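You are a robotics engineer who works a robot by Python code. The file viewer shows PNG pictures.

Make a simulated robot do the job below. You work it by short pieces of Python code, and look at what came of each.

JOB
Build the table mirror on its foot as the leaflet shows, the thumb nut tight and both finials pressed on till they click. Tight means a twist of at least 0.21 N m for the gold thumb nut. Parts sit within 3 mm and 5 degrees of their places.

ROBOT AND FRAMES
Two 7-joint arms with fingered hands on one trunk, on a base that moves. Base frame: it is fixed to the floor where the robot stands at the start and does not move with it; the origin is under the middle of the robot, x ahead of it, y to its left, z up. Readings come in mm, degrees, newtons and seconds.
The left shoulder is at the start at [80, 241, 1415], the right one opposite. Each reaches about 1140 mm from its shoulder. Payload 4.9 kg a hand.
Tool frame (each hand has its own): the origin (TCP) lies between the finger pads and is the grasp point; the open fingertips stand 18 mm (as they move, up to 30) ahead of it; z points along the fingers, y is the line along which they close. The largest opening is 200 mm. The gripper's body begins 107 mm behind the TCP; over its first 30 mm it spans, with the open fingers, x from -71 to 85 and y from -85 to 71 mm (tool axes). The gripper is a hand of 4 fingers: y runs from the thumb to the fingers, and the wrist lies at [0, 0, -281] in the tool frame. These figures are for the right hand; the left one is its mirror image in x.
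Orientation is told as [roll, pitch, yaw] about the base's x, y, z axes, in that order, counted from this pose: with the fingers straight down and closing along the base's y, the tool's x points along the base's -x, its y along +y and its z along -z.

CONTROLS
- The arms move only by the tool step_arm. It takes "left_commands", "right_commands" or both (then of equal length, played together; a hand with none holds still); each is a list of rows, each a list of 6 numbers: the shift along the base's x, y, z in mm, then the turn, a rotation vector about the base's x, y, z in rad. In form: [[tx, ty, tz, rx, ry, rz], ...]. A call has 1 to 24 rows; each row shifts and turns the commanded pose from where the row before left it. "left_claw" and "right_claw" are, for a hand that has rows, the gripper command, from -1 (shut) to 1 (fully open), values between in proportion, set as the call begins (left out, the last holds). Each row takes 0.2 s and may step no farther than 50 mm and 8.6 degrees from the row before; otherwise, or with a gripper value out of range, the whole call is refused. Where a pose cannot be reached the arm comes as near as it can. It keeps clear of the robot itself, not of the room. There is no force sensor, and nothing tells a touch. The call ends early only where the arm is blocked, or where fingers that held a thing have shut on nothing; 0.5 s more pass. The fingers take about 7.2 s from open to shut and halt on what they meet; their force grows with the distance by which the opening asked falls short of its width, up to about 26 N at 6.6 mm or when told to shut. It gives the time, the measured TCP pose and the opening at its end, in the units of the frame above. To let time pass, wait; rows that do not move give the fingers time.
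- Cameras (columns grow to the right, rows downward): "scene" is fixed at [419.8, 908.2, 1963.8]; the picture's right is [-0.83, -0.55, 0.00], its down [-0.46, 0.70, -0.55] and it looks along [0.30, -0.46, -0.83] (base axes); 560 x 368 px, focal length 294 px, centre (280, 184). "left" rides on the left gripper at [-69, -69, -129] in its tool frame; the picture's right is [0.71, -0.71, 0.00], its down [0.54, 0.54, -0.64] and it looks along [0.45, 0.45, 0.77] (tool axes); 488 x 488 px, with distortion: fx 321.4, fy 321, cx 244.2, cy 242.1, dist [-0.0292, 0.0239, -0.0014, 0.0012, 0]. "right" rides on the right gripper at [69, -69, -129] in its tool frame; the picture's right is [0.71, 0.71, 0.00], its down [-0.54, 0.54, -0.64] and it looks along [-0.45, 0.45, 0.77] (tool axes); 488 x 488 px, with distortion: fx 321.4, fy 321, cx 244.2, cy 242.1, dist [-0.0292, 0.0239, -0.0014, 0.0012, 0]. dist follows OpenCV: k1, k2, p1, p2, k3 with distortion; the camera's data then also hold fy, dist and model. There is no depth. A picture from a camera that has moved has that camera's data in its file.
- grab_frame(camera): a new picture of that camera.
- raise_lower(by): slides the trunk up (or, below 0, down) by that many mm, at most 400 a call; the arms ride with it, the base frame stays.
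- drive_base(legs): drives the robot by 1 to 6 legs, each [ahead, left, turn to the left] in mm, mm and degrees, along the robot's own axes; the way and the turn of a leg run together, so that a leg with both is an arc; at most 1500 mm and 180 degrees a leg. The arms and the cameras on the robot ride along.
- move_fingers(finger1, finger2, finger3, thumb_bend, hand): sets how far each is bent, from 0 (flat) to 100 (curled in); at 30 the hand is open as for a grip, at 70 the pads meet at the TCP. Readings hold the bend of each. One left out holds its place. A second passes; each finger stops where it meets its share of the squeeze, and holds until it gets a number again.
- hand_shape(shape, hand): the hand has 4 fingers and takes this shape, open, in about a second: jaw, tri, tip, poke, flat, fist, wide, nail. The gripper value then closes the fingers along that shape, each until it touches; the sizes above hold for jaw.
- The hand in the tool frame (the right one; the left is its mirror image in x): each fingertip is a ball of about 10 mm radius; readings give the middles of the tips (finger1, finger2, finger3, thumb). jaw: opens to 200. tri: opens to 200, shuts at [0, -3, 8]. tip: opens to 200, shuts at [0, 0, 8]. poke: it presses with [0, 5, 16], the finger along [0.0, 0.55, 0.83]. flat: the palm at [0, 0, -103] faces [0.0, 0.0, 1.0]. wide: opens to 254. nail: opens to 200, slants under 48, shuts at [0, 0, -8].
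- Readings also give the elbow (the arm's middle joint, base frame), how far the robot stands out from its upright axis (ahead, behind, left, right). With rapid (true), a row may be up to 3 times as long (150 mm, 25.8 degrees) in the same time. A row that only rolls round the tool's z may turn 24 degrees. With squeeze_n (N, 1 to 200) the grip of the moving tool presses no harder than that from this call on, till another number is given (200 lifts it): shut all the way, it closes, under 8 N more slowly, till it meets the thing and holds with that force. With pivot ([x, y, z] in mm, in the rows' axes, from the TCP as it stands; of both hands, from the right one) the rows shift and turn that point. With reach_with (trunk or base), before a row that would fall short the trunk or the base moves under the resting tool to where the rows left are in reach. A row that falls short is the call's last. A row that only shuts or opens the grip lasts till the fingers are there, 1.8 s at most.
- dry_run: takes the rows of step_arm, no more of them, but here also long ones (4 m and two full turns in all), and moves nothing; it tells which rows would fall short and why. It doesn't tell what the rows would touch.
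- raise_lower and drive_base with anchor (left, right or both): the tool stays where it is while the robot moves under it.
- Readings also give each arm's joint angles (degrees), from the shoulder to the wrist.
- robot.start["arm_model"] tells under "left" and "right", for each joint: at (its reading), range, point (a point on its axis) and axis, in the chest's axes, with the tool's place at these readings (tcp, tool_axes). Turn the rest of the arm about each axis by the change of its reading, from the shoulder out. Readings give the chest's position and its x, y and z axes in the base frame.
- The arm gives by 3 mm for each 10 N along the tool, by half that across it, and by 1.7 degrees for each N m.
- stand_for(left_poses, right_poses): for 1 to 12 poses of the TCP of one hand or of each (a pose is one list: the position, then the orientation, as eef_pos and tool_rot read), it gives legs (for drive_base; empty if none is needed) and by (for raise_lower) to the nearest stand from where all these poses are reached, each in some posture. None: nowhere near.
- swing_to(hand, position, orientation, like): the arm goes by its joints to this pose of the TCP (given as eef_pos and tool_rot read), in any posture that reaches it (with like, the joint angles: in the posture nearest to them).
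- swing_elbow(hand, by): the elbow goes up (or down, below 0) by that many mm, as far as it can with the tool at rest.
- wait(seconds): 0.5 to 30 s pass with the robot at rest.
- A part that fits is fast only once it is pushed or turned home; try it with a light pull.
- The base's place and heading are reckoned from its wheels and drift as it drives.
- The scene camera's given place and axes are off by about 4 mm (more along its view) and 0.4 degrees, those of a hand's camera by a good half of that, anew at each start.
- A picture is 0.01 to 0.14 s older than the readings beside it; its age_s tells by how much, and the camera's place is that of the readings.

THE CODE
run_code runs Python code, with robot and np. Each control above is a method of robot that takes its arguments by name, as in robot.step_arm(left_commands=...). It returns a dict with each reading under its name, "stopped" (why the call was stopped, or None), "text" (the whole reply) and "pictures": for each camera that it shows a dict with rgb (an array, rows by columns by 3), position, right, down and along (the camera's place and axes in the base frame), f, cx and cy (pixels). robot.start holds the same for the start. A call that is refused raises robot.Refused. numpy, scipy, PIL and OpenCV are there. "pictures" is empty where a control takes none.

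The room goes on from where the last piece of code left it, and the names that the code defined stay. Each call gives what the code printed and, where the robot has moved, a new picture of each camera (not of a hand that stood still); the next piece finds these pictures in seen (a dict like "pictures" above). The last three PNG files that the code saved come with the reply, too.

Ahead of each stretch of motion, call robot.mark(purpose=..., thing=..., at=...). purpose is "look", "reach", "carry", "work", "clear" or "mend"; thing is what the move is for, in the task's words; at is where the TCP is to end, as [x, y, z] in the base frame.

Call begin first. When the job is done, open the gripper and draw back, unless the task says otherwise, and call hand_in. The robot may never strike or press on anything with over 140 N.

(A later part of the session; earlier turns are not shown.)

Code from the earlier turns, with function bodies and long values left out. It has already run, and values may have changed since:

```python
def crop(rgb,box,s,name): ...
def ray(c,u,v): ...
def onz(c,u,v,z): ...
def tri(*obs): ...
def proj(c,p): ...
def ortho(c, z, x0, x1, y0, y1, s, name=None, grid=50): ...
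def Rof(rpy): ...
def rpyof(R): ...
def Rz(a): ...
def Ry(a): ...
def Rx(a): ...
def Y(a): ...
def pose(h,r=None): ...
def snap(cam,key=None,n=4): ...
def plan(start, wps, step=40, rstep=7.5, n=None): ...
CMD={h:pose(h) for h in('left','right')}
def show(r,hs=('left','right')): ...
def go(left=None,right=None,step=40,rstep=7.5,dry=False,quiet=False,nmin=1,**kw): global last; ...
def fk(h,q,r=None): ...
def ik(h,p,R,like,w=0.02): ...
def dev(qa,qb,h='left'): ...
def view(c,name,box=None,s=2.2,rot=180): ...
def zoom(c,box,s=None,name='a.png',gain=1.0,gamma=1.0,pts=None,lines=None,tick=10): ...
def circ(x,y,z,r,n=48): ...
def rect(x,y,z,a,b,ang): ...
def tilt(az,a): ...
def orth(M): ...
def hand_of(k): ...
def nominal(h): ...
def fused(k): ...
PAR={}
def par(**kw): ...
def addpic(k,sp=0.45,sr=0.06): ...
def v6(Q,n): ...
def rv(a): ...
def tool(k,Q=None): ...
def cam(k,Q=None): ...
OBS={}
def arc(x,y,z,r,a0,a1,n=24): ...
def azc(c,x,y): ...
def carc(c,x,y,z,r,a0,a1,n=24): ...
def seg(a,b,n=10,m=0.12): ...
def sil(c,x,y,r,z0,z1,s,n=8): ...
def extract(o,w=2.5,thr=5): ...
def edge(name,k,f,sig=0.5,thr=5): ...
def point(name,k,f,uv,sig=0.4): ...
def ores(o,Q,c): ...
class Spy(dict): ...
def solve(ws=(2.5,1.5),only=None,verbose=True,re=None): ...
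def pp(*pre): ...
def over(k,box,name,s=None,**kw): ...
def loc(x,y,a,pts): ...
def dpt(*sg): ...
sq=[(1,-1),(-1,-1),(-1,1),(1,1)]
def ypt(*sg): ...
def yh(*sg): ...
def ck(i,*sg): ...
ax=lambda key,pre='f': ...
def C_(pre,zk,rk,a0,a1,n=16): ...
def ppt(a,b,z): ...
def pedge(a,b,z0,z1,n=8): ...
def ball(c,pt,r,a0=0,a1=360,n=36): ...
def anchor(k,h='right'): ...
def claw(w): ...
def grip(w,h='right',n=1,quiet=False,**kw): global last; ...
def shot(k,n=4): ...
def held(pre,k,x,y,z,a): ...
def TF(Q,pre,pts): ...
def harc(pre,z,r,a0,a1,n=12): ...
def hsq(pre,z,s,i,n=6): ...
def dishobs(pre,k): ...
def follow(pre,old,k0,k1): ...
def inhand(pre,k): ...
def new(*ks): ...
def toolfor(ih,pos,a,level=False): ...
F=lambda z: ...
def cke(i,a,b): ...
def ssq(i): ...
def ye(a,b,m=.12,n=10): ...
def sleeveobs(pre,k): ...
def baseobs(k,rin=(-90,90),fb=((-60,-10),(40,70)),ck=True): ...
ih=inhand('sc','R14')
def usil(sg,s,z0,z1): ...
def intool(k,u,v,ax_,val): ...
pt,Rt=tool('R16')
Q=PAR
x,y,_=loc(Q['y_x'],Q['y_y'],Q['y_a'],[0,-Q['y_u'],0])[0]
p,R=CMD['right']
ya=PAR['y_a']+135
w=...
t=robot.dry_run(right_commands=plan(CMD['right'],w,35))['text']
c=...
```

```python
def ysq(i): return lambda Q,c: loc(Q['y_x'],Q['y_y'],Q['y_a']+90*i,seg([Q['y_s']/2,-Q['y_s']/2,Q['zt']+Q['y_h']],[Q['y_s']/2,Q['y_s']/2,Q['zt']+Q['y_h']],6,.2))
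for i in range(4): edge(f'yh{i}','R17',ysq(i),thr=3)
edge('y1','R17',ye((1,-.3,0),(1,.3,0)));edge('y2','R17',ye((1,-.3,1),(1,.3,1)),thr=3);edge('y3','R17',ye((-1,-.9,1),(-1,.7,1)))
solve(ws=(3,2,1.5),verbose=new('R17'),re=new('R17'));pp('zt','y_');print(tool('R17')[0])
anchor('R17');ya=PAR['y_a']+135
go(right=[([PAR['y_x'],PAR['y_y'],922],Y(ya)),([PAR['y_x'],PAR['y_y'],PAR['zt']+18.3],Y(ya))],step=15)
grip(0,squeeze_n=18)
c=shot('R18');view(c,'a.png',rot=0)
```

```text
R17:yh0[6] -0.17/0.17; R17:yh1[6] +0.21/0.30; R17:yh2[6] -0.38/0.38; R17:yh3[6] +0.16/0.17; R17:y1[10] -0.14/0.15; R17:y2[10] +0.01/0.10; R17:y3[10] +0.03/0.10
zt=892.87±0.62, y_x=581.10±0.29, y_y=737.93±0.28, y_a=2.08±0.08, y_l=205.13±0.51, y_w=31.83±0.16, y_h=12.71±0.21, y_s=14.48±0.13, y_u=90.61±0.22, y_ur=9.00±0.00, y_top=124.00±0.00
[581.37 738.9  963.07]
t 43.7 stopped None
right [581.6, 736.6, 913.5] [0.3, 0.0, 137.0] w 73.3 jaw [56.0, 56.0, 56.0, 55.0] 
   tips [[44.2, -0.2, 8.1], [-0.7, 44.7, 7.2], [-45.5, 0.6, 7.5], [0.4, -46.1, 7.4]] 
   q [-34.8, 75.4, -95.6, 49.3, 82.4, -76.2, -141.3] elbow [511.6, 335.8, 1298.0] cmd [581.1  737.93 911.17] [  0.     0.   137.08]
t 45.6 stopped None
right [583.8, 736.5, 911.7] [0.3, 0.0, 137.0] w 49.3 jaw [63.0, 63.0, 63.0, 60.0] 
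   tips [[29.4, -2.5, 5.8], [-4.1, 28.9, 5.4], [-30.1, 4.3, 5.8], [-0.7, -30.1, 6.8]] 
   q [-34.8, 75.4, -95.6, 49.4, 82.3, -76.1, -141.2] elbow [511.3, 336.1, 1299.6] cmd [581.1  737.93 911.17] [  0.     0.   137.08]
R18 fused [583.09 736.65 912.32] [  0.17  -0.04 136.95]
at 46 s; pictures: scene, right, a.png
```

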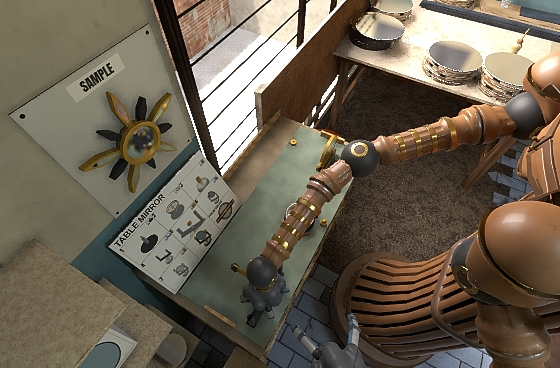

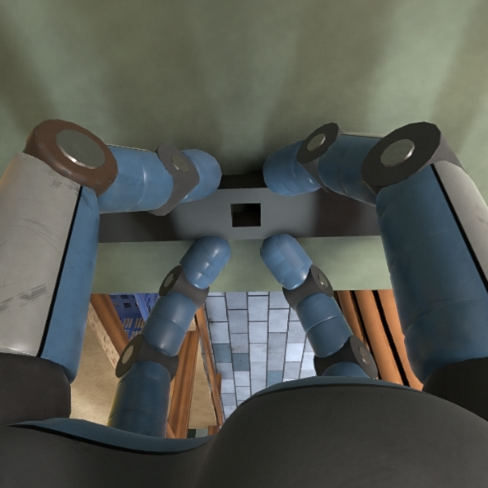

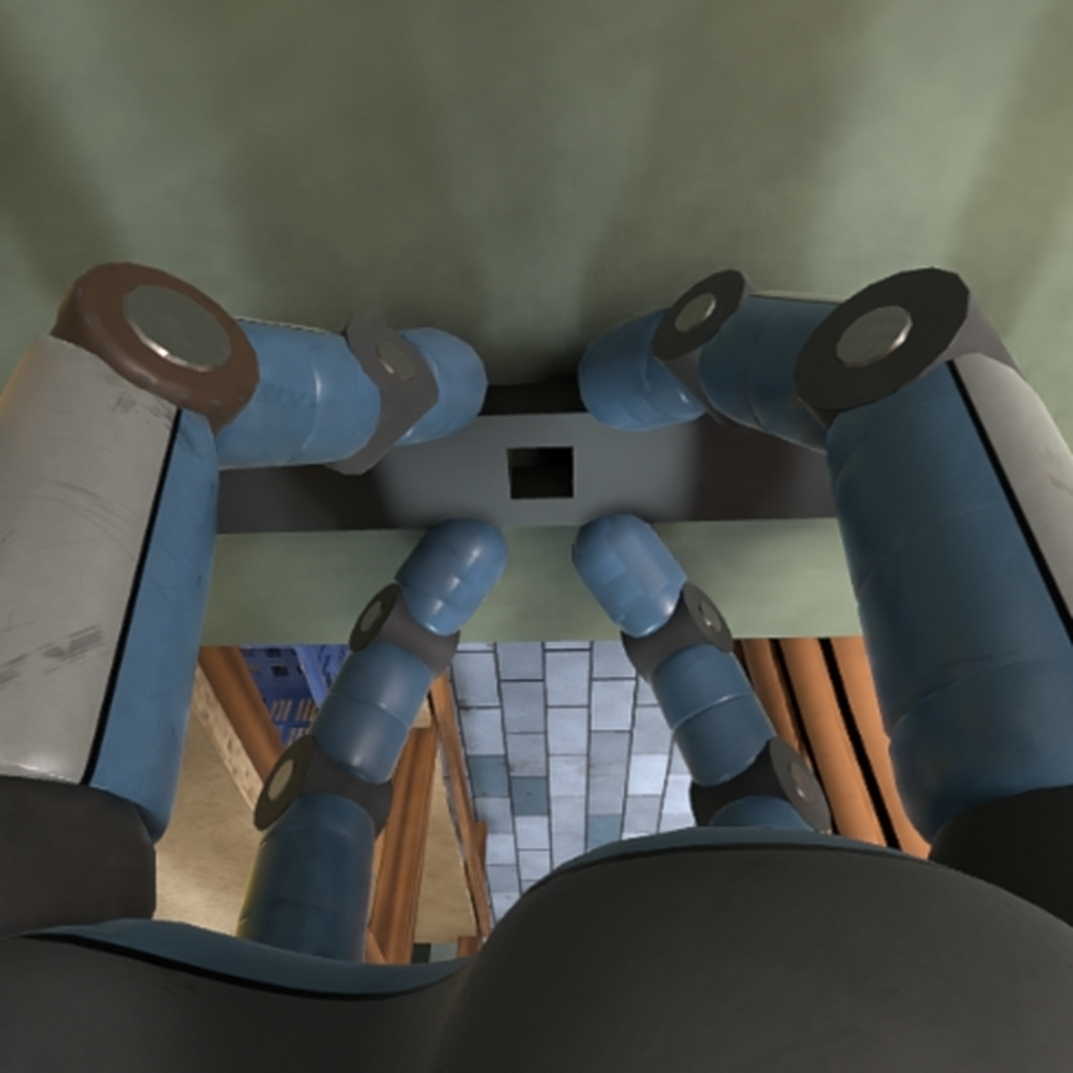

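```python
def hl(pre,a,b,n=10,m=0.02): return lambda Q,c: TF(Q,pre,seg([a[0]*Q['y_w']/2,a[1],a[2]*Q['y_h']],[b[0]*Q['y_w']/2,b[1],b[2]*Q['y_h']],n,m))
def yokeobs(pre,k,hole=range(4)):
    for i in hole: edge(f'{pre}h{i}',k,hsq(pre,'y_h','y_s',i,8),thr=3)
    edge(pre+'e0',k,hl(pre,(1,-10,0),(1,6,0),6));edge(pre+'e1',k,hl(pre,(1,-10,1),(1,6,1),6),thr=3)
    for j,(a,b) in enumerate([(-72,-32),(-8,8),(32,68)]): edge(f'{pre}f{j}',k,hl(pre,(-1,a,1),(-1,b,1),8))
held('ya','R18',582,737.5,PAR['zt'],3.3);c=cam('R18')
point('tmp','R18',lambda Q,c:TF(Q,'ya',[[a*Q['y_s']/2,b*Q['y_s']/2,Q['y_h']] for a,b in sq]),[(260.5,202.3),(260.5,225.8),(231.5,226.5),(230,203.3)],1)
solve(ws=(2,),verbose=False,re=new('R18'));del OBS['R18:tmp']
yokeobs('ya','R18');solve(ws=(3,2,1.5),verbose=new('R18'),re=new('R18'));pp('ya');print(inhand('ya','R18')[0])
anchor('R18');p,R=CMD['right']
robot.mark(purpose='carry',thing='yoke',at=[641.4,414.7,975])
go(right=[(p+[0,0,12],R)],step=5)
c=shot('R19');follow('yb','ya','R18','R19');yokeobs('yb','R19');solve(ws=(3,2,1.5),verbose=new('R19'),re=new('R19'));pp('yb');print(inhand('yb','R19')[0])
over('R19',(90,140,400,290),'a.png',4,gamma=.6)
c=shot('L19');zoom(c,(270,110,460,350),4,'b.png',gain=1.5,gamma=.7)
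```

```text
R18:yah0[8] -0.04/0.08; R18:yah1[8] -0.02/0.15; R18:yah2[8] -0.04/0.06; R18:yah3[8] -0.02/0.07; R18:yae0[3] +0.03/0.26; R18:yae1[6] +0.03/0.09; R18:yaf0[8] -0.00/0.44; R18:yaf1[7] +0.17/0.21; R18:yaf2[8] -0.08/0.16
ya_x=583.82±0.86, ya_y=736.50±0.54, ya_z=895.61±1.21, ya_a=4.20±1.07, ya_rx=-0.11±1.21, ya_ry=-2.31±0.58
[ 0.66 -0.44 16.71]
t 46.7 stopped None
right [581.9, 736.9, 924.1] [0.2, 0.0, 137.0] w 48.6 jaw [63.0, 63.0, 62.0, 60.0] 
   tips [[29.4, -2.5, 5.8], [-2.8, 29.2, 6.0], [-30.6, 3.1, 7.1], [-0.7, -30.1, 6.8]] 
   q [-34.2, 76.1, -95.1, 50.8, 82.3, -77.1, -140.5] elbow [514.7, 335.3, 1306.8] cmd [583.09 736.65 924.32] [  0.17  -0.04 136.95]
R19 fused [582.01 737.61 924.66] [  0.11  -0.04 137.01]
R19:ybh0[8] -0.05/0.07; R19:ybh1[8] -0.05/0.20; R19:ybh2[8] -0.07/0.10; R19:ybh3[8] -0.06/0.16; R19:ybe0[6] +0.12/0.38; R19:ybe1[6] +0.02/0.05; R19:ybf0[8] -0.12/0.14; R19:ybf1[8] +0.13/0.18; R19:ybf2[8] -0.08/0.15
yb_x=582.11±0.79, yb_y=737.70±0.54, yb_z=906.65±1.15, yb_a=2.90±1.07, yb_rx=0.85±1.22, yb_ry=-2.44±0.52
[ 0.03 -0.17 18.01]
L19 fused [ 337.76  792.28 1072.77] [ 14.72  13.99 177.71]
at 47 s; pictures: scene, right, a.png, b.png
```

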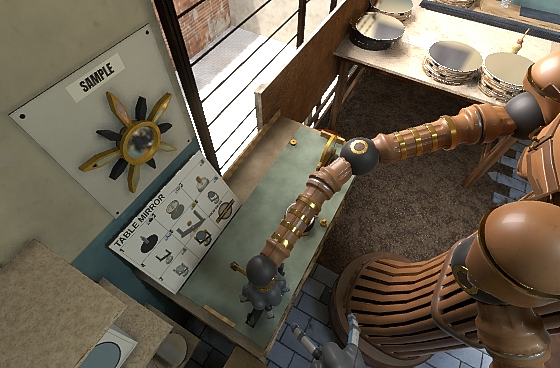

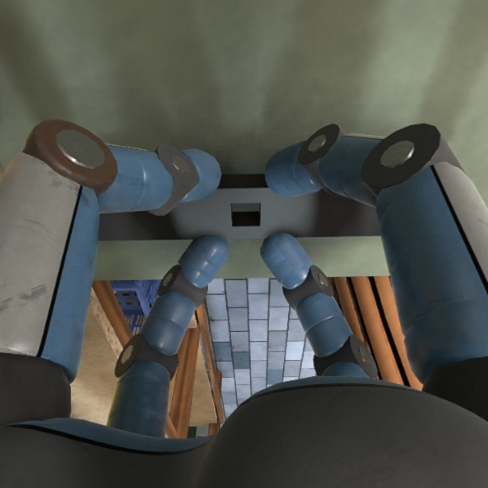

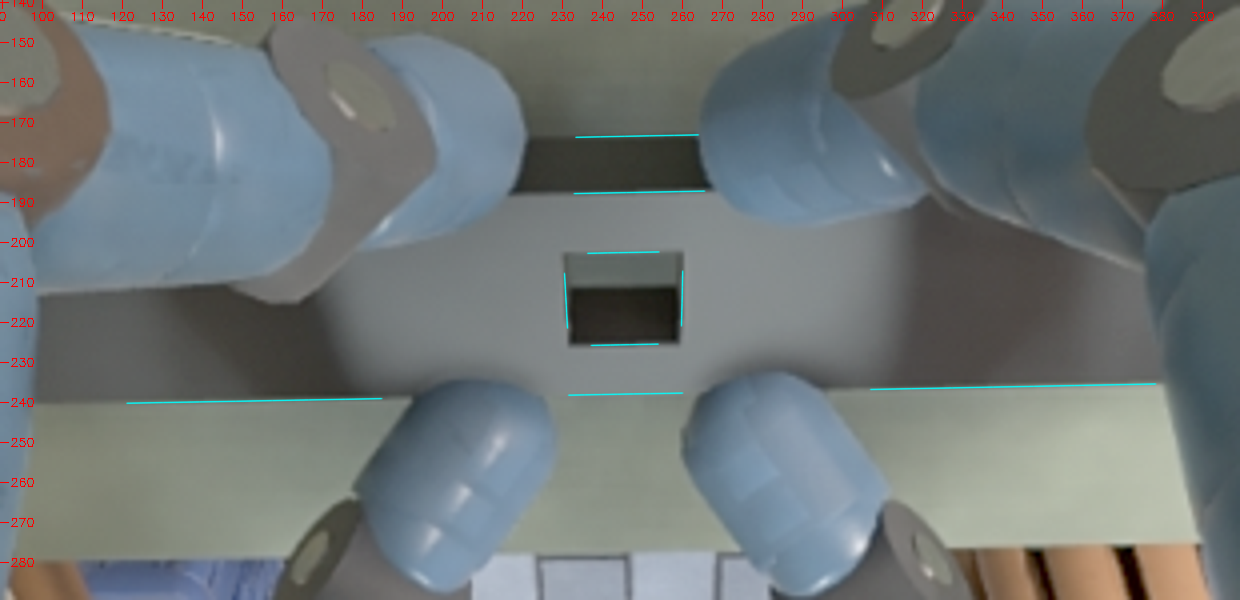

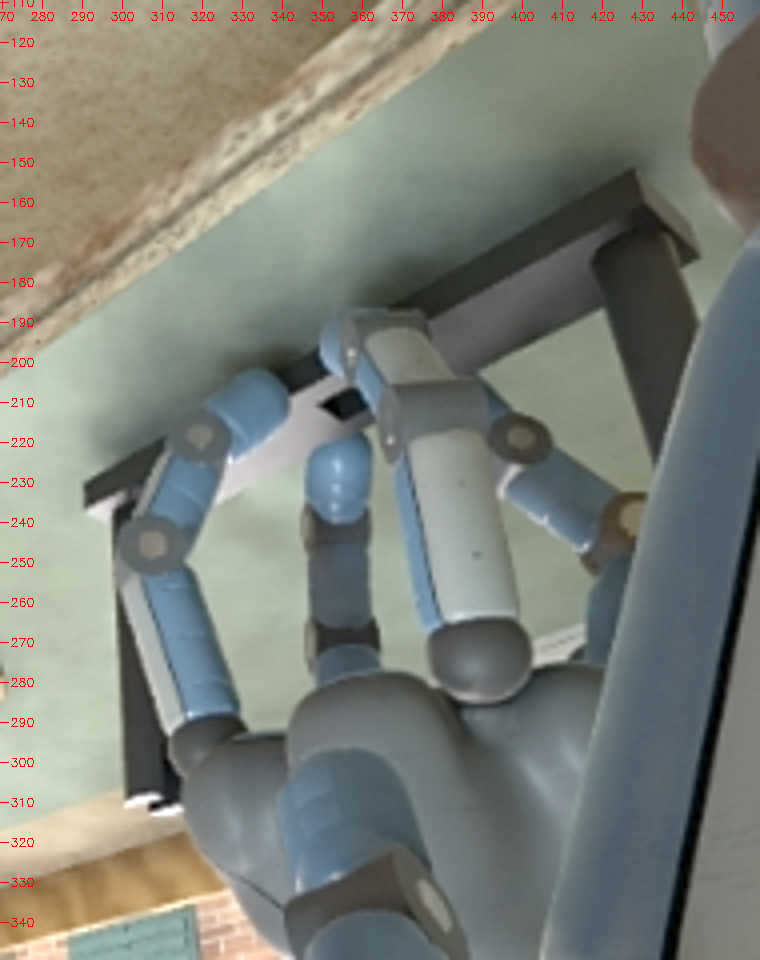

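```python
def husil(pre,sg,s,z0,z1,n=8):
    def f(Q,c):
        A=TF(Q,pre,seg([0,sg*Q['y_u'],z0],[0,sg*Q['y_u'],z1],n));d=A[-1]-A[0];d/=np.linalg.norm(d)
        v=c['position']-A[0];v-=d*(v@d);D=np.linalg.norm(v);v/=D;k=Q['u_r']/D
        return A+Q['u_r']*(k*v+s*np.sqrt(1-k*k)*np.cross(d,v))
    return f
def hy(pre,*sg): return lambda Q,c: TF(Q,pre,[[a*Q['y_w']/2,b*Q['y_l']/2,t*Q['y_h']] for a,b,t in sg])
def leftbase(k):
    edge('fbot',k,C_('f',None,'f_r',-70,-30,6));edge('fbot2',k,C_('f',None,'f_r',30,70,6))
leftbase('L19')
point('y','L19',hy('yb',(-1,-1,0),(-1,1,0),(1,1,1)),[(290.3,230.0),(428.0,151.5),(444.2,173.8)],.7)
for s in(1,-1): edge(f'v{s}','L19',husil('yb',1,s,22,40))
edge('u1','L19',husil('yb',-1,1,85,120))
edge('b1','L19',hl('yb',(-1,30,0),(-1,100,0)));edge('b2','L19',hl('yb',(-1,-100,0),(-1,-70,0)));edge('b3','L19',hl('yb',(1,40,1),(1,70,1)))
solve(ws=(3,2,1.5),verbose=new('R19','L19'),re=new('R19','L19'));pp('yb');print(inhand('yb','R19'))
over('L19',(270,110,460,350),'b.png',4,gain=1.5,gamma=.7)
```

```text
R19:ybh0[8] -0.07/0.10; R19:ybh1[8] -0.10/0.23; R19:ybh2[8] -0.08/0.11; R19:ybh3[8] -0.06/0.15; R19:ybe0[6] +0.03/0.35; R19:ybe1[6] -0.04/0.06; R19:ybf0[8] -0.07/0.10; R19:ybf1[8] +0.16/0.21; R19:ybf2[8] -0.04/0.12; L19:fbot[6] +0.00/0.06; L19:fbot2[6] +0.17/0.20; L19:y[6] +0.11/0.40; L19:v1[8] +0.12/0.47; L19:v-1[8] +0.02/0.10; L19:u1[8] -0.05/0.07; L19:b1[10] +0.07/0.14; L19:b2[10] -0.03/0.10; L19:b3[10] -0.02/0.09
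yb_x=581.34±0.47, yb_y=737.22±0.36, yb_z=905.83±0.65, yb_a=2.80±0.11, yb_rx=0.96±0.11, yb_ry=-2.43±0.30
(array([-0.3 ,  0.19, 18.73]), array([[ 0.7 , -0.72, -0.02],
       [-0.72, -0.7 ,  0.04],
       [-0.04, -0.02, -1.  ]]))
at 47 s; pictures: b.png
```

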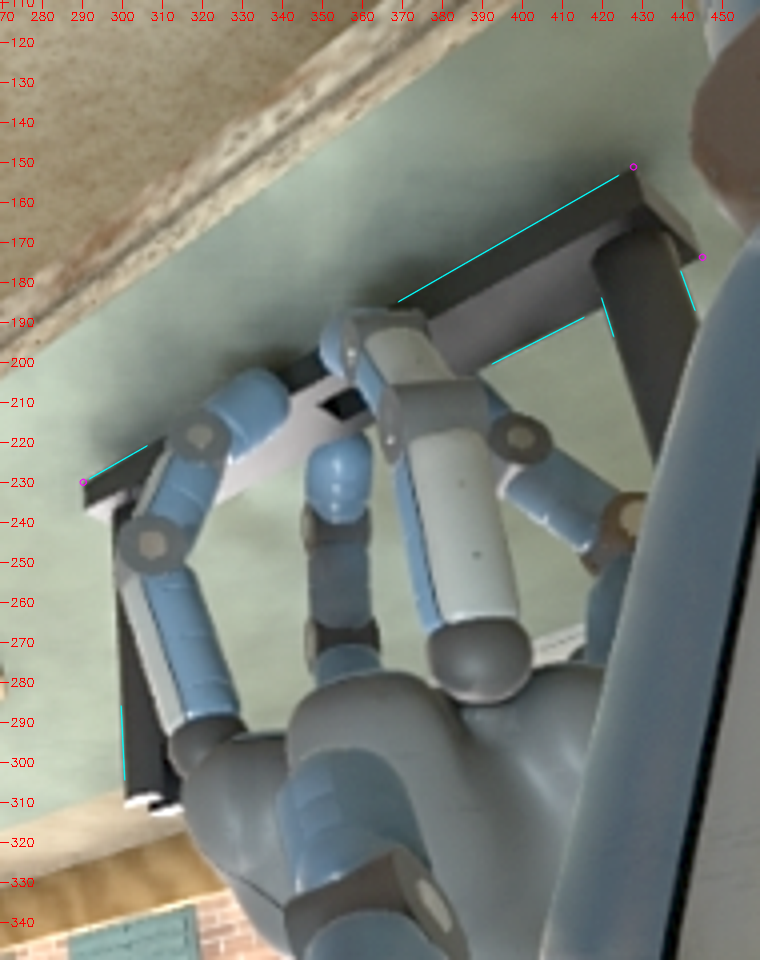

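```python
anchor('R19');ih=inhand('yb','R19');zt=PAR['zt']
go(right=[toolfor(ih,[583,732,zt+24],2.6),toolfor(ih,[592,690,zt+65],2.3,True),toolfor(ih,[615,560,zt+107],1.9,True),toolfor(ih,[639,426,zt+107],1.9,True),toolfor(ih,F(105),1.9,True),toolfor(ih,F(99),1.9,True)],step=25)
c=shot('R20');follow('yc','yb','R19','R20');yokeobs('yc','R20')
c=shot('L20');leftbase('L20')
for sg in(1,-1):
    for s in(1,-1): edge(f'u{sg}{s}','L20',husil('yc',sg,s,22,100))
edge('b1','L20',hl('yc',(-1,35,0),(-1,100,0)));edge('b2','L20',hl('yc',(-1,-100,0),(-1,-70,0)))
over('R20',(90,0,400,290),'a.png',4,gamma=.6)
over('L20',(160,255,320,415),'b.png',6,gain=1.5,gamma=.7)
```

```text
t 50.8 stopped None
right [641.9, 414.4, 1010.6] [2.3, -1.4, 136.1] w 48.9 jaw [63.0, 63.0, 62.0, 60.0] 
   tips [[29.1, -1.9, 6.1], [-2.8, 29.2, 6.0], [-30.6, 3.1, 7.1], [-0.7, -30.1, 6.8]] 
   q [11.8, 82.6, -99.0, 101.9, 83.3, -83.4, -135.1] elbow [620.4, 7.1, 1352.8] cmd [ 642.54  415.03 1010.49] [  2.46  -1.15 136.09]
R20 fused [ 642.96  414.67 1011.11] [  2.38  -1.37 136.09]
L20 fused [ 337.96  792.42 1072.78] [ 14.72  13.99 177.71]
at 51 s; pictures: scene, right, a.png, b.png
```

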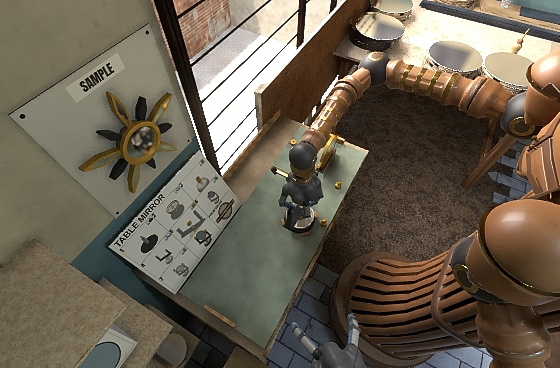

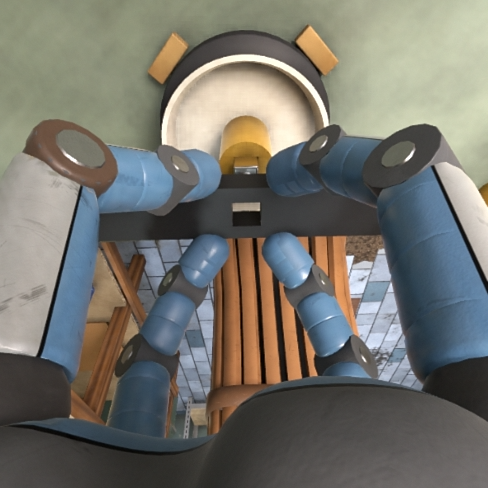

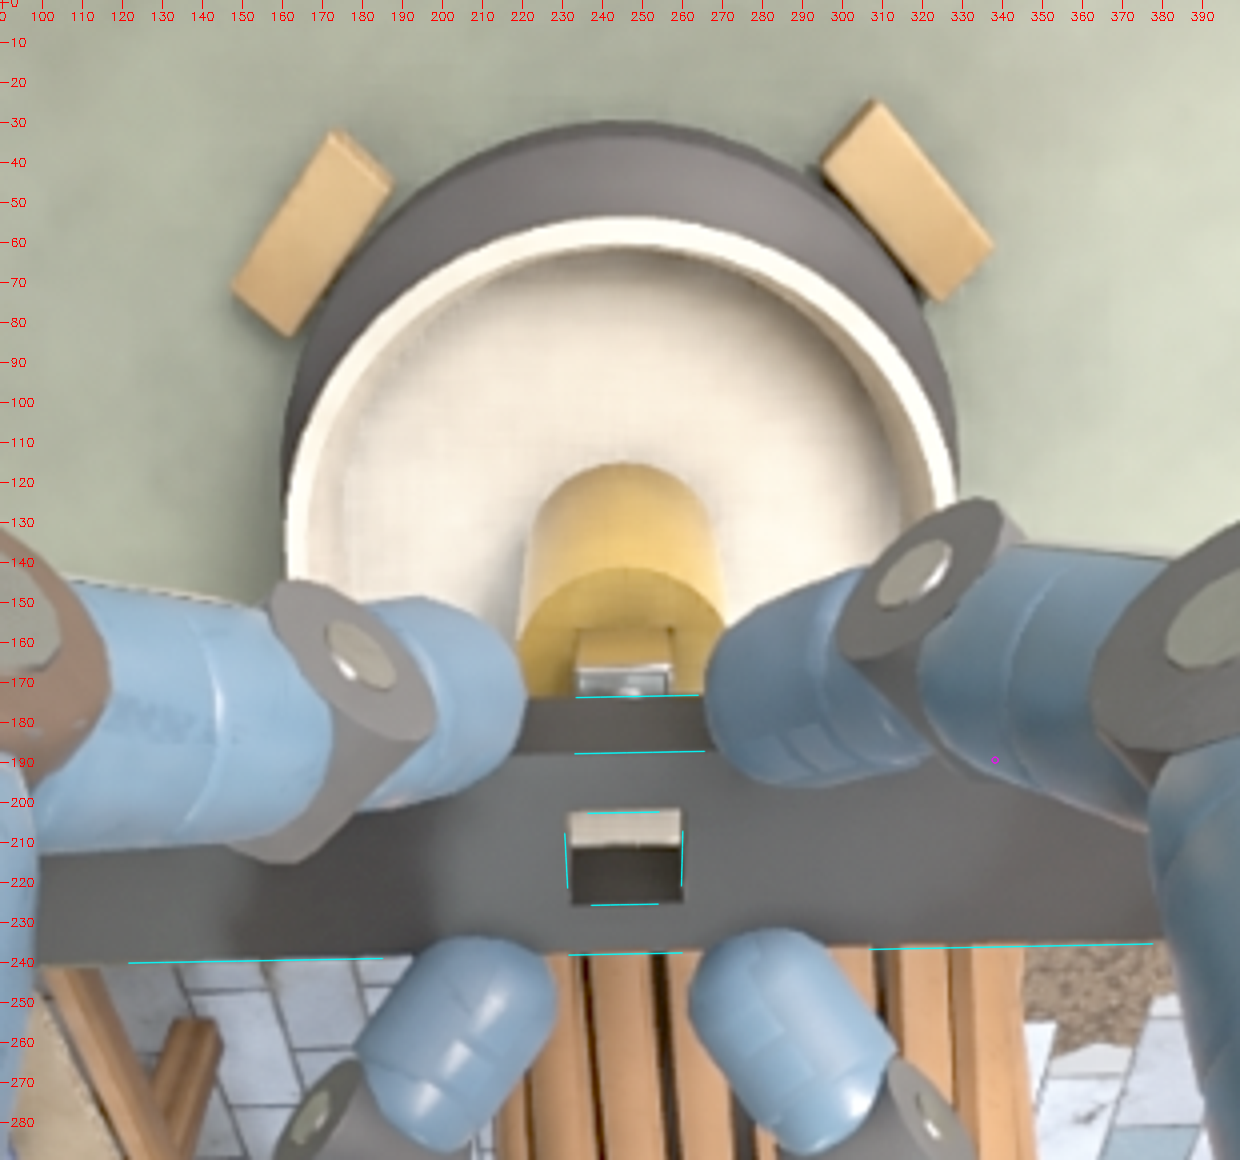

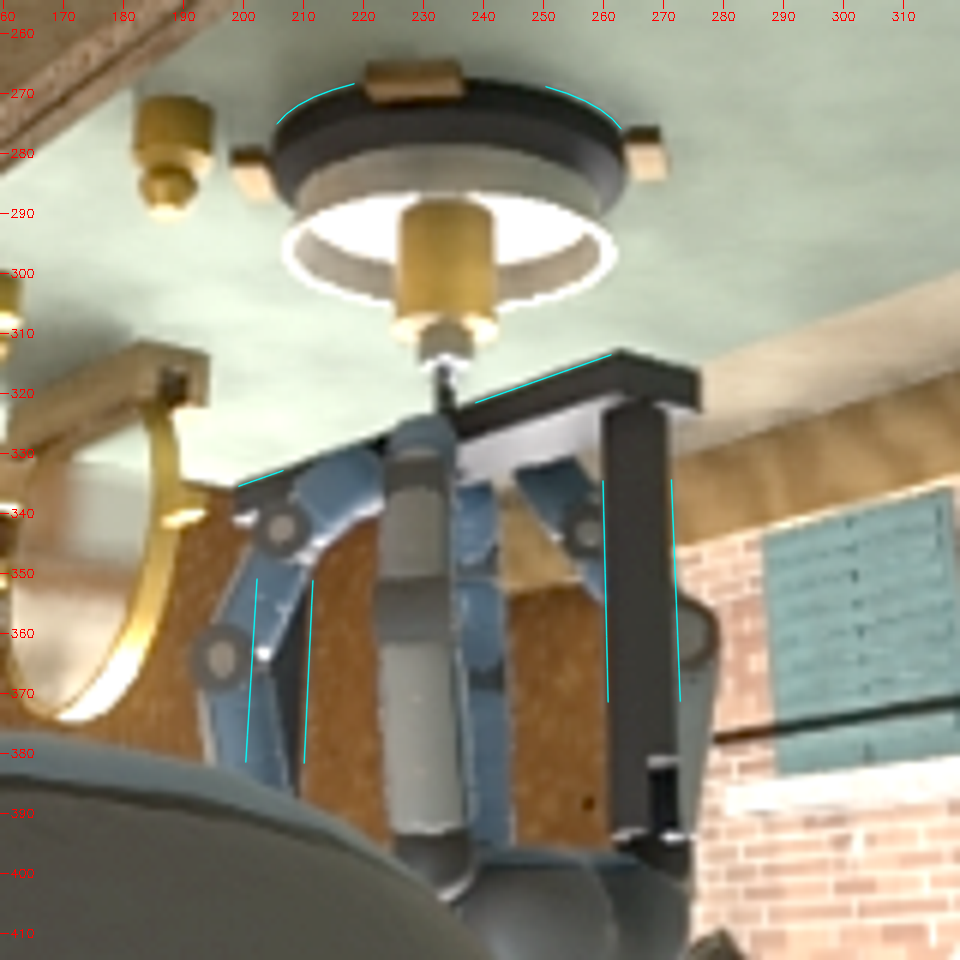

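```python
def lyoke(pre,k):
    leftbase(k)
    for sg,s in((1,1),(1,-1),(-1,-1)): edge(f'u{sg}{s}',k,husil(pre,sg,s,28,100))
    edge('b1',k,hl(pre,(-1,55,0),(-1,100,0)));edge('b2',k,hl(pre,(-1,-100,0),(-1,-60,0)));edge('b3',k,hl(pre,(-.8,102.5,0),(.8,102.5,0),6))
del OBS['L20:u-11'];lyoke('yc','L20')
def base2(k):
    baseobs(k,fb=((-25,25),));edge('ck0',k,cke(0,(0,1,1),(0,-1,1)))
    edge('slt',k,C_('f','s_top','s_r',-70,70,10),thr=3)
par(s_top=63);base2('R20')
solve(ws=(3,2,1.5),verbose=new('R20','L20'),re=new('R20','L20'));pp('yc','f_','zt','s_top','p_');print(inhand('yc','R20')[0])
anchor('R20');ih=inhand('yc','R20')
if np.hypot(PAR['yc_x']-PAR['f_x'],PAR['yc_y']-PAR['f_y'])<3:
    go(right=[toolfor(ih,F(95),1.9,True),toolfor(ih,F(79),1.9,True)],step=8)
    c=shot('R21');base2('R21');follow('yd','yc','R20','R21');yokeobs('yd','R21',hole=(0,1,3));shot('L21');lyoke('yd','L21')
    solve(ws=(3,2,1.5),verbose=new('R21','L21'),re=new('R21','L21'));pp('zt','f_','yd');over('R21',(190,120,310,260),'a.png',8,gamma=.6)
```

```text
R20:ych0[8] -0.21/0.21; R20:ych1[8] +0.36/0.52; R20:ych2[8] -0.24/0.25; R20:ych3[8] +0.55/0.78; R20:yce0[4] -0.18/0.20; R20:yce1[6] +0.04/0.06; R20:ycf0[8] -0.06/0.14; R20:ycf1[8] +0.08/0.23; R20:ycf2[8] +0.03/0.20; L20:fbot[6] -0.03/0.08; L20:fbot2[6] +0.13/0.19; L20:u11[8] +0.26/0.31; L20:u1-1[8] -0.25/0.41; L20:u-1-1[7] -0.24/0.27; L20:b1[10] +0.03/0.07; L20:b2[10] -0.10/0.13; L20:b3[6] +0.06/0.08; R20:dzrin[23] -0.10/0.35; R20:fbot0[8] +0.02/0.12; R20:ck1[6] +0.01/0.07; R20:ck0[6] +0.10/0.14; R20:slt[9] +0.06/0.25
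zt=893.09±0.56, f_x=641.49±0.20, f_y=414.58±0.22, f_r=61.88±0.10, f_h=11.65±0.21, p_s=13.24±0.08, p_a=1.85±0.80, p_h=74.55±0.38, p_top=93.29±0.33, p_r=4.00±0.00, f_c=20.62±0.47, yc_x=641.34±0.42, yc_y=414.92±0.25, yc_z=991.26±0.67, yc_a=1.87±0.13, yc_rx=0.46±0.13, yc_ry=-0.08±0.36, s_top=64.24±0.55
[-0.38  0.56 19.48]
t 52.7 stopped None
right [643.4, 415.8, 990.5] [2.9, -1.1, 136.0] w 48.9 jaw [63.0, 63.0, 62.0, 60.0] 
   tips [[29.1, -1.9, 6.1], [-2.8, 29.2, 6.0], [-30.6, 3.1, 7.1], [-0.7, -30.1, 6.8]] 
   q [11.1, 81.2, -100.1, 100.5, 82.1, -82.9, -135.5] elbow [617.6, 10.8, 1338.1] cmd [643.08 415.15 991.5 ] [  2.78  -1.1  136.1 ]
R21 fused [643.48 416.16 990.68] [  2.95  -1.08 136.05]
L21 fused [ 337.86  792.23 1072.82] [ 14.66  13.99 177.71]
R21:dzrin[21] -0.05/0.34; R21:fbot0[8] -0.01/0.07; R21:ck1[6] -0.03/0.08; R21:ck0[6] +0.11/0.27; R21:slt[7] -0.01/0.26; R21:ydh0[7] +0.12/0.41; R21:ydh1[8] +0.27/0.46; R21:ydh3[8] +0.41/0.69; R21:yde0[6] -0.06/0.25; R21:yde1[6] -0.06/0.08; R21:ydf0[8] -0.03/0.09; R21:ydf1[7] +0.04/0.11; R21:ydf2[8] +0.08/0.14; L21:fbot[6] -0.06/0.08; L21:fbot2[6] +0.06/0.17; L21:u11[7] +0.23/0.56; L21:u1-1[8] -0.19/0.32; L21:u-1-1[7] -0.31/0.55; L21:b1[9] +0.08/0.20; L21:b2[10] -0.08/0.10; L21:b3[6] -0.03/0.08
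zt=892.99±0.54, f_x=641.52±0.19, f_y=414.63±0.20, f_r=61.89±0.10, f_h=11.64±0.21, f_c=20.61±0.47, yd_x=641.58±0.37, yd_y=415.55±0.23, yd_z=971.38±0.64, yd_a=1.91±0.13, yd_rx=-0.23±0.13, yd_ry=-0.26±0.36
at 53 s; pictures: scene, right, a.png
```

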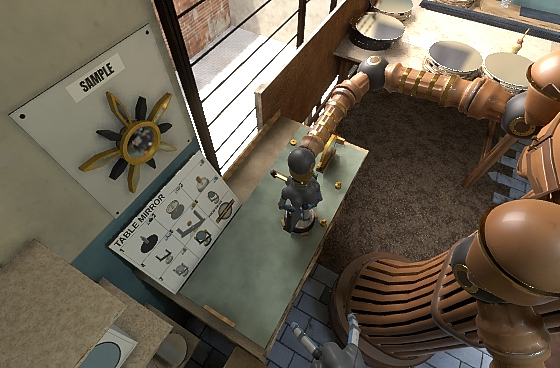

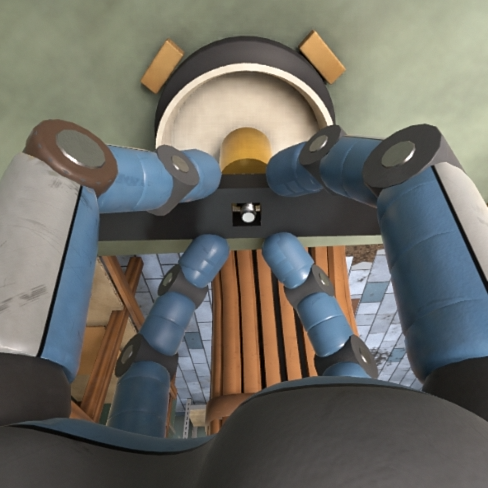

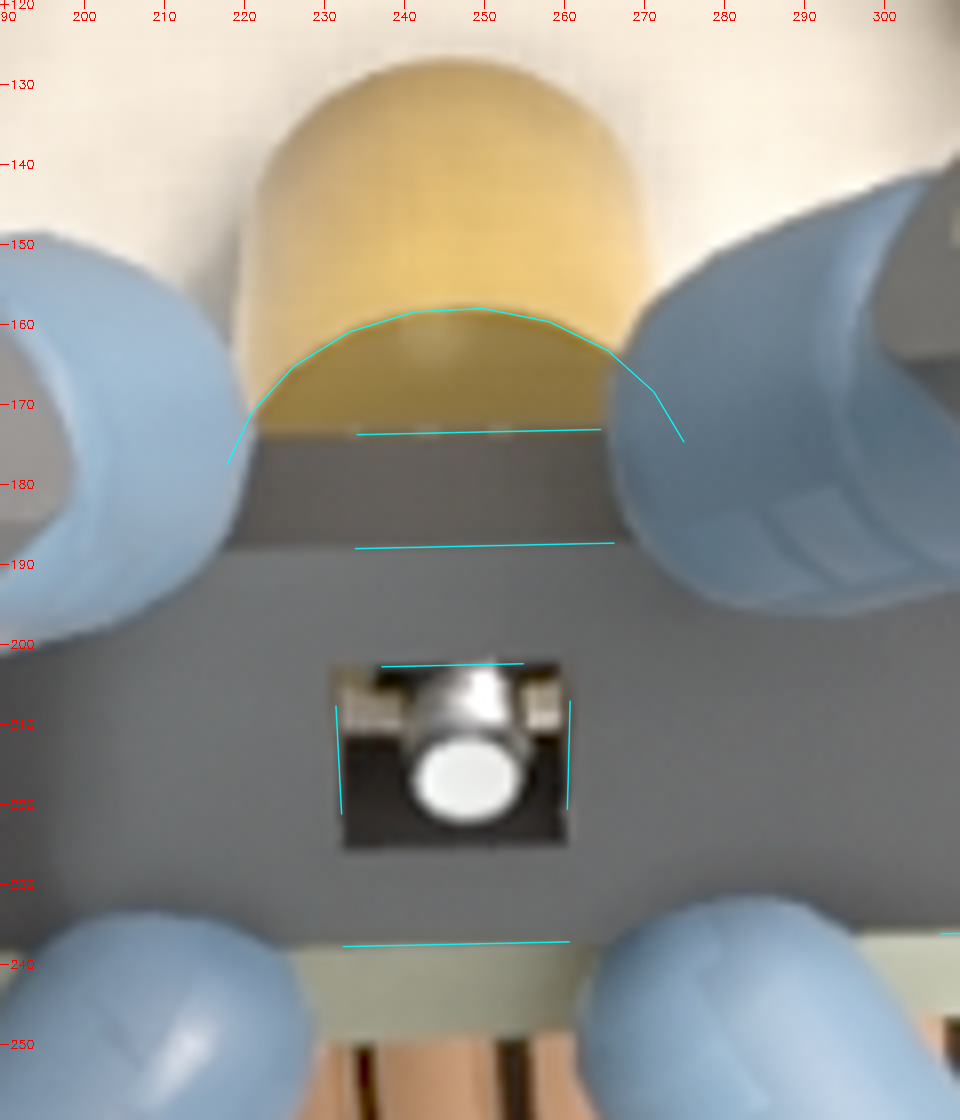

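```python
anchor('R21');ih=inhand('yd','R21')
go(right=[toolfor(ih,F(76.5),1.9,True),toolfor(ih,F(69),1.9,True)],step=3)
c=shot('R22');base2('R22');del OBS['R22:slt'];follow('ye','yd','R21','R22');yokeobs('ye','R22',hole=(0,1,3));shot('L22');lyoke('ye','L22')
solve(ws=(3,2,1.5),verbose=False,re=new('R22','L22'));pp('zt','ye');print(ih[0],inhand('ye','R22')[0])
if PAR['ye_z']-PAR['zt']<71:
    go(right=[toolfor(ih,F(63),1.9,True)],step=3)
    c=shot('R23');base2('R23');del OBS['R23:slt'];follow('yf','ye','R22','R23');yokeobs('yf','R23',hole=(0,1,3));shot('L23');lyoke('yf','L23')
    solve(ws=(3,2,1.5),verbose=False,re=new('R23','L23'));pp('zt','yf');print(inhand('yf','R23')[0])
zoom(c,(190,130,310,260),8,'a.png',gamma=.6)
```

```text
t 54.0 stopped None
right [642.9, 414.5, 981.4] [2.9, -1.6, 136.0] w 48.8 jaw [63.0, 63.0, 62.0, 60.0] 
   tips [[29.1, -1.9, 6.1], [-2.8, 29.2, 6.0], [-30.6, 3.1, 7.1], [-0.7, -30.1, 6.8]] 
   q [11.4, 80.3, -100.5, 100.2, 81.5, -82.3, -135.9] elbow [619.4, 10.7, 1330.4] cmd [643.09 415.21 981.31] [  2.97  -1.41 136.03]
R22 fused [642.37 415.55 980.78] [  2.89  -1.58 136.04]
L22 fused [ 338.    792.18 1072.81] [ 14.66  13.98 177.71]
zt=892.95±0.53, ye_x=641.40±0.37, ye_y=414.95±0.22, ye_z=961.80±0.63, ye_a=1.94±0.13, ye_rx=0.28±0.13, ye_ry=-0.16±0.36
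[-0.25  0.5  19.38] [-0.14  0.24 19.18]
t 55.1 stopped None
right [643.0, 414.7, 975.4] [2.9, -1.6, 136.0] w 49.6 jaw [63.0, 63.0, 62.0, 60.0] 
   tips [[29.1, -1.9, 6.1], [-2.8, 29.2, 6.0], [-30.6, 3.1, 7.1], [-0.7, -30.1, 6.8]] 
   q [11.2, 79.9, -100.8, 99.8, 81.2, -82.1, -136.1] elbow [616.9, 7.6, 1327.6] cmd [643.03 415.23 975.27] [  2.97  -1.41 136.03]
R23 fused [643.01 415.46 975.79] [  2.91  -1.57 136.01]
L23 fused [ 337.76  792.14 1072.86] [ 14.66  13.99 177.71]
zt=892.93±0.52, yf_x=641.59±0.39, yf_y=416.01±0.22, yf_z=956.96±0.63, yf_a=1.95±0.13, yf_rx=0.48±0.14, yf_ry=-0.60±0.36
[-0.66 -0.51 18.79]
at 55 s; pictures: scene, right, a.png
```

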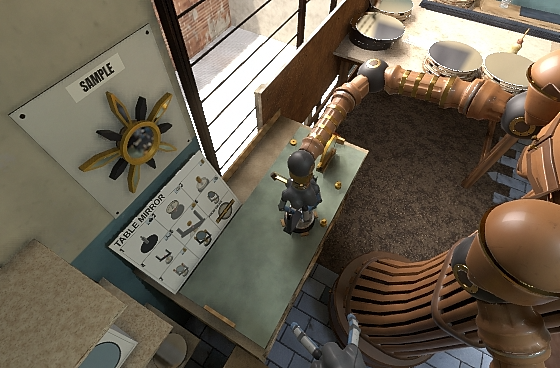

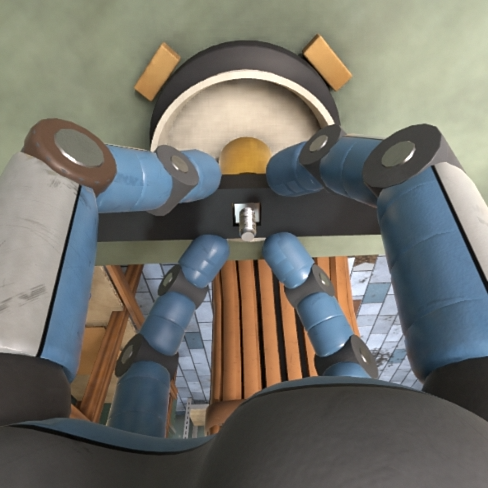

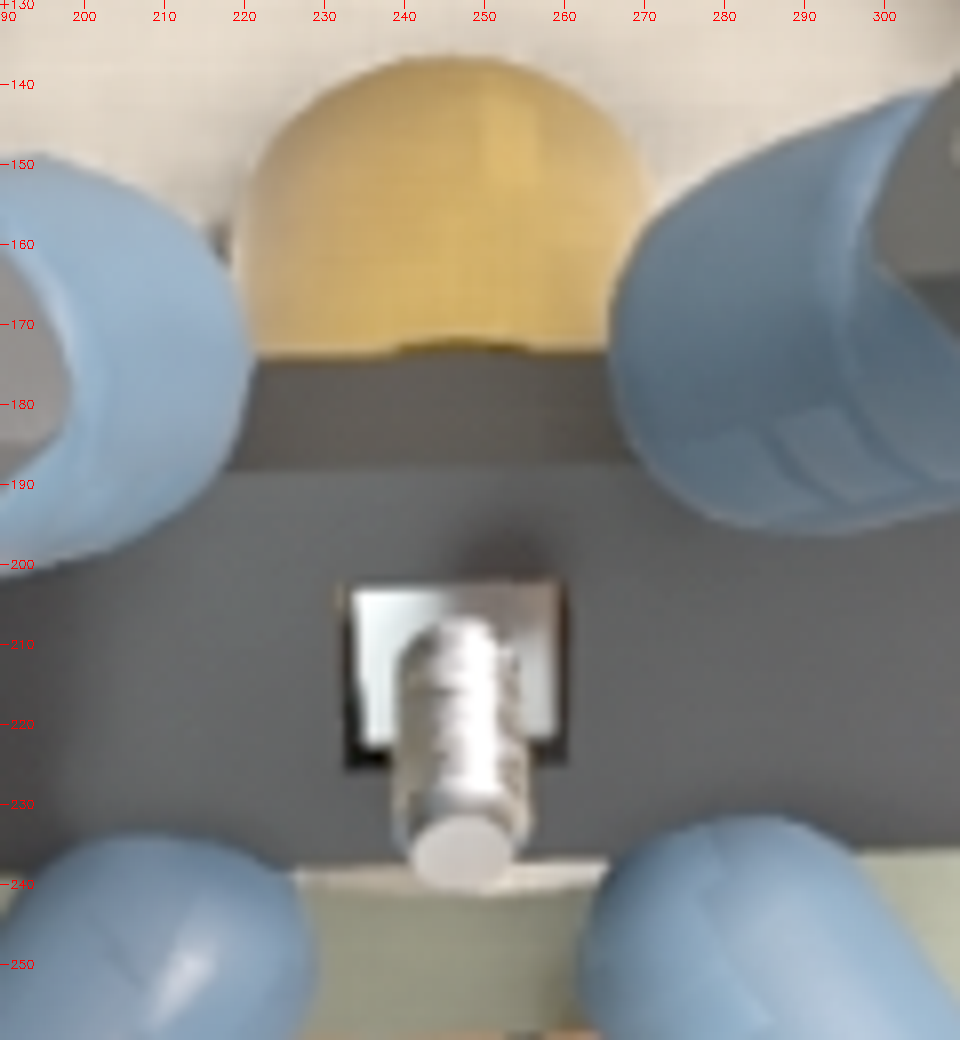

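```python
point('n','R1',ax('n_h','n'),(303.0,190.6));point('n','L10',ax('n_h','n'),(225.2,334.6),.6)
solve(ws=(1.5,),verbose=False,re=lambda n:False);pp('n_')
anchor('R23');p,R=CMD['right'];N=np.array([PAR['n_x'],PAR['n_y'],0])
w=[([642,414.7,1010],Y(137)),([690,415,1115],Y(137)),([850,150,1110],Y(110)),(N+[0,0,1040],Y(104)),(N+[0,0,965],Y(100))]
t=robot.dry_run(right_commands=plan(CMD['right'],w,40))['text'];print(t)
if 'every row is in reach' in t:
    robot.mark(purpose='clear',thing='yoke',at=[690,415,1115])
    grip(64)
    go(right=w[:1],step=20)
    shot('R24')
    robot.mark(purpose='reach',thing='thumb nut',at=[float(N[0]),float(N[1]),912])
    go(right=w[1:],step=40,right_claw=claw(56))
    c=shot('R25');shot('L25');view(c,'a.png',rot=0);zoom(cam('L25'),(160,255,320,415),6,'b.png',gain=1.5,gamma=.7);view(cam('R24'),'c.png',rot=0)
```

```text
n_x=873.36±0.86, n_y=87.12±1.25, n_h=12.32±1.93, n_r=14.00±0.00
every row is in reach
right fingertips at the last pose, as now bent (base frame): [[880.0, 57.0, 959.0], [844.0, 83.0, 959.0], [865.0, 114.0, 958.0], [903.0, 90.0, 959.0]]
t 56.6 stopped None
right [643.7, 413.5, 974.9] [2.9, -1.6, 136.0] w 64.3 jaw [57.0, 58.0, 57.0, 57.0] 
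   tips [[41.9, -0.4, 8.4], [0.3, 41.6, 8.1], [-42.5, 0.5, 7.4], [0.7, -42.0, 8.0]] 
   q [11.3, 79.8, -100.9, 99.8, 81.1, -82.0, -136.2] elbow [616.9, 7.6, 1327.6] cmd [642.74 415.51 975.73] [  2.9   -1.56 136.  ]
t 57.5 stopped None
right [641.8, 412.4, 1011.1] [-0.2, 0.2, 137.2] w 64.4 jaw [57.0, 58.0, 57.0, 57.0] 
   tips [[42.1, 0.7, 8.4], [0.3, 41.6, 8.1], [-42.5, 0.5, 7.4], [0.7, -42.0, 8.0]] 
   q [12.5, 83.1, -99.7, 104.5, 80.4, -82.4, -133.8] elbow [619.7, 2.0, 1357.2] cmd [ 642.   414.7 1010. ] [  0.   0. 137.]
R24 fused [ 641.39  413.33 1010.83] [ -0.19   0.19 137.12]
t 61.1 stopped None
right [872.2, 86.7, 965.5] [-0.1, -0.1, 100.2] w 56.0 jaw [59.0, 59.0, 59.0, 59.0] 
   tips [[38.2, -0.3, 6.9], [-0.3, 36.9, 7.6], [-37.3, -0.4, 8.1], [0.4, -37.3, 8.5]] 
   q [36.9, 80.0, -99.4, 80.7, 81.4, -79.0, -144.6] elbow [555.3, -174.6, 1332.4] cmd [873.36  87.12 965.  ] [  0.   0. 100.]
R25 fused [871.78  86.87 965.93] [ -0.12  -0.11 100.15]
L25 fused [ 337.95  791.99 1072.95] [ 14.65  13.99 177.7 ]
at 61 s; pictures: scene, right, a.png, b.png, c.png
```

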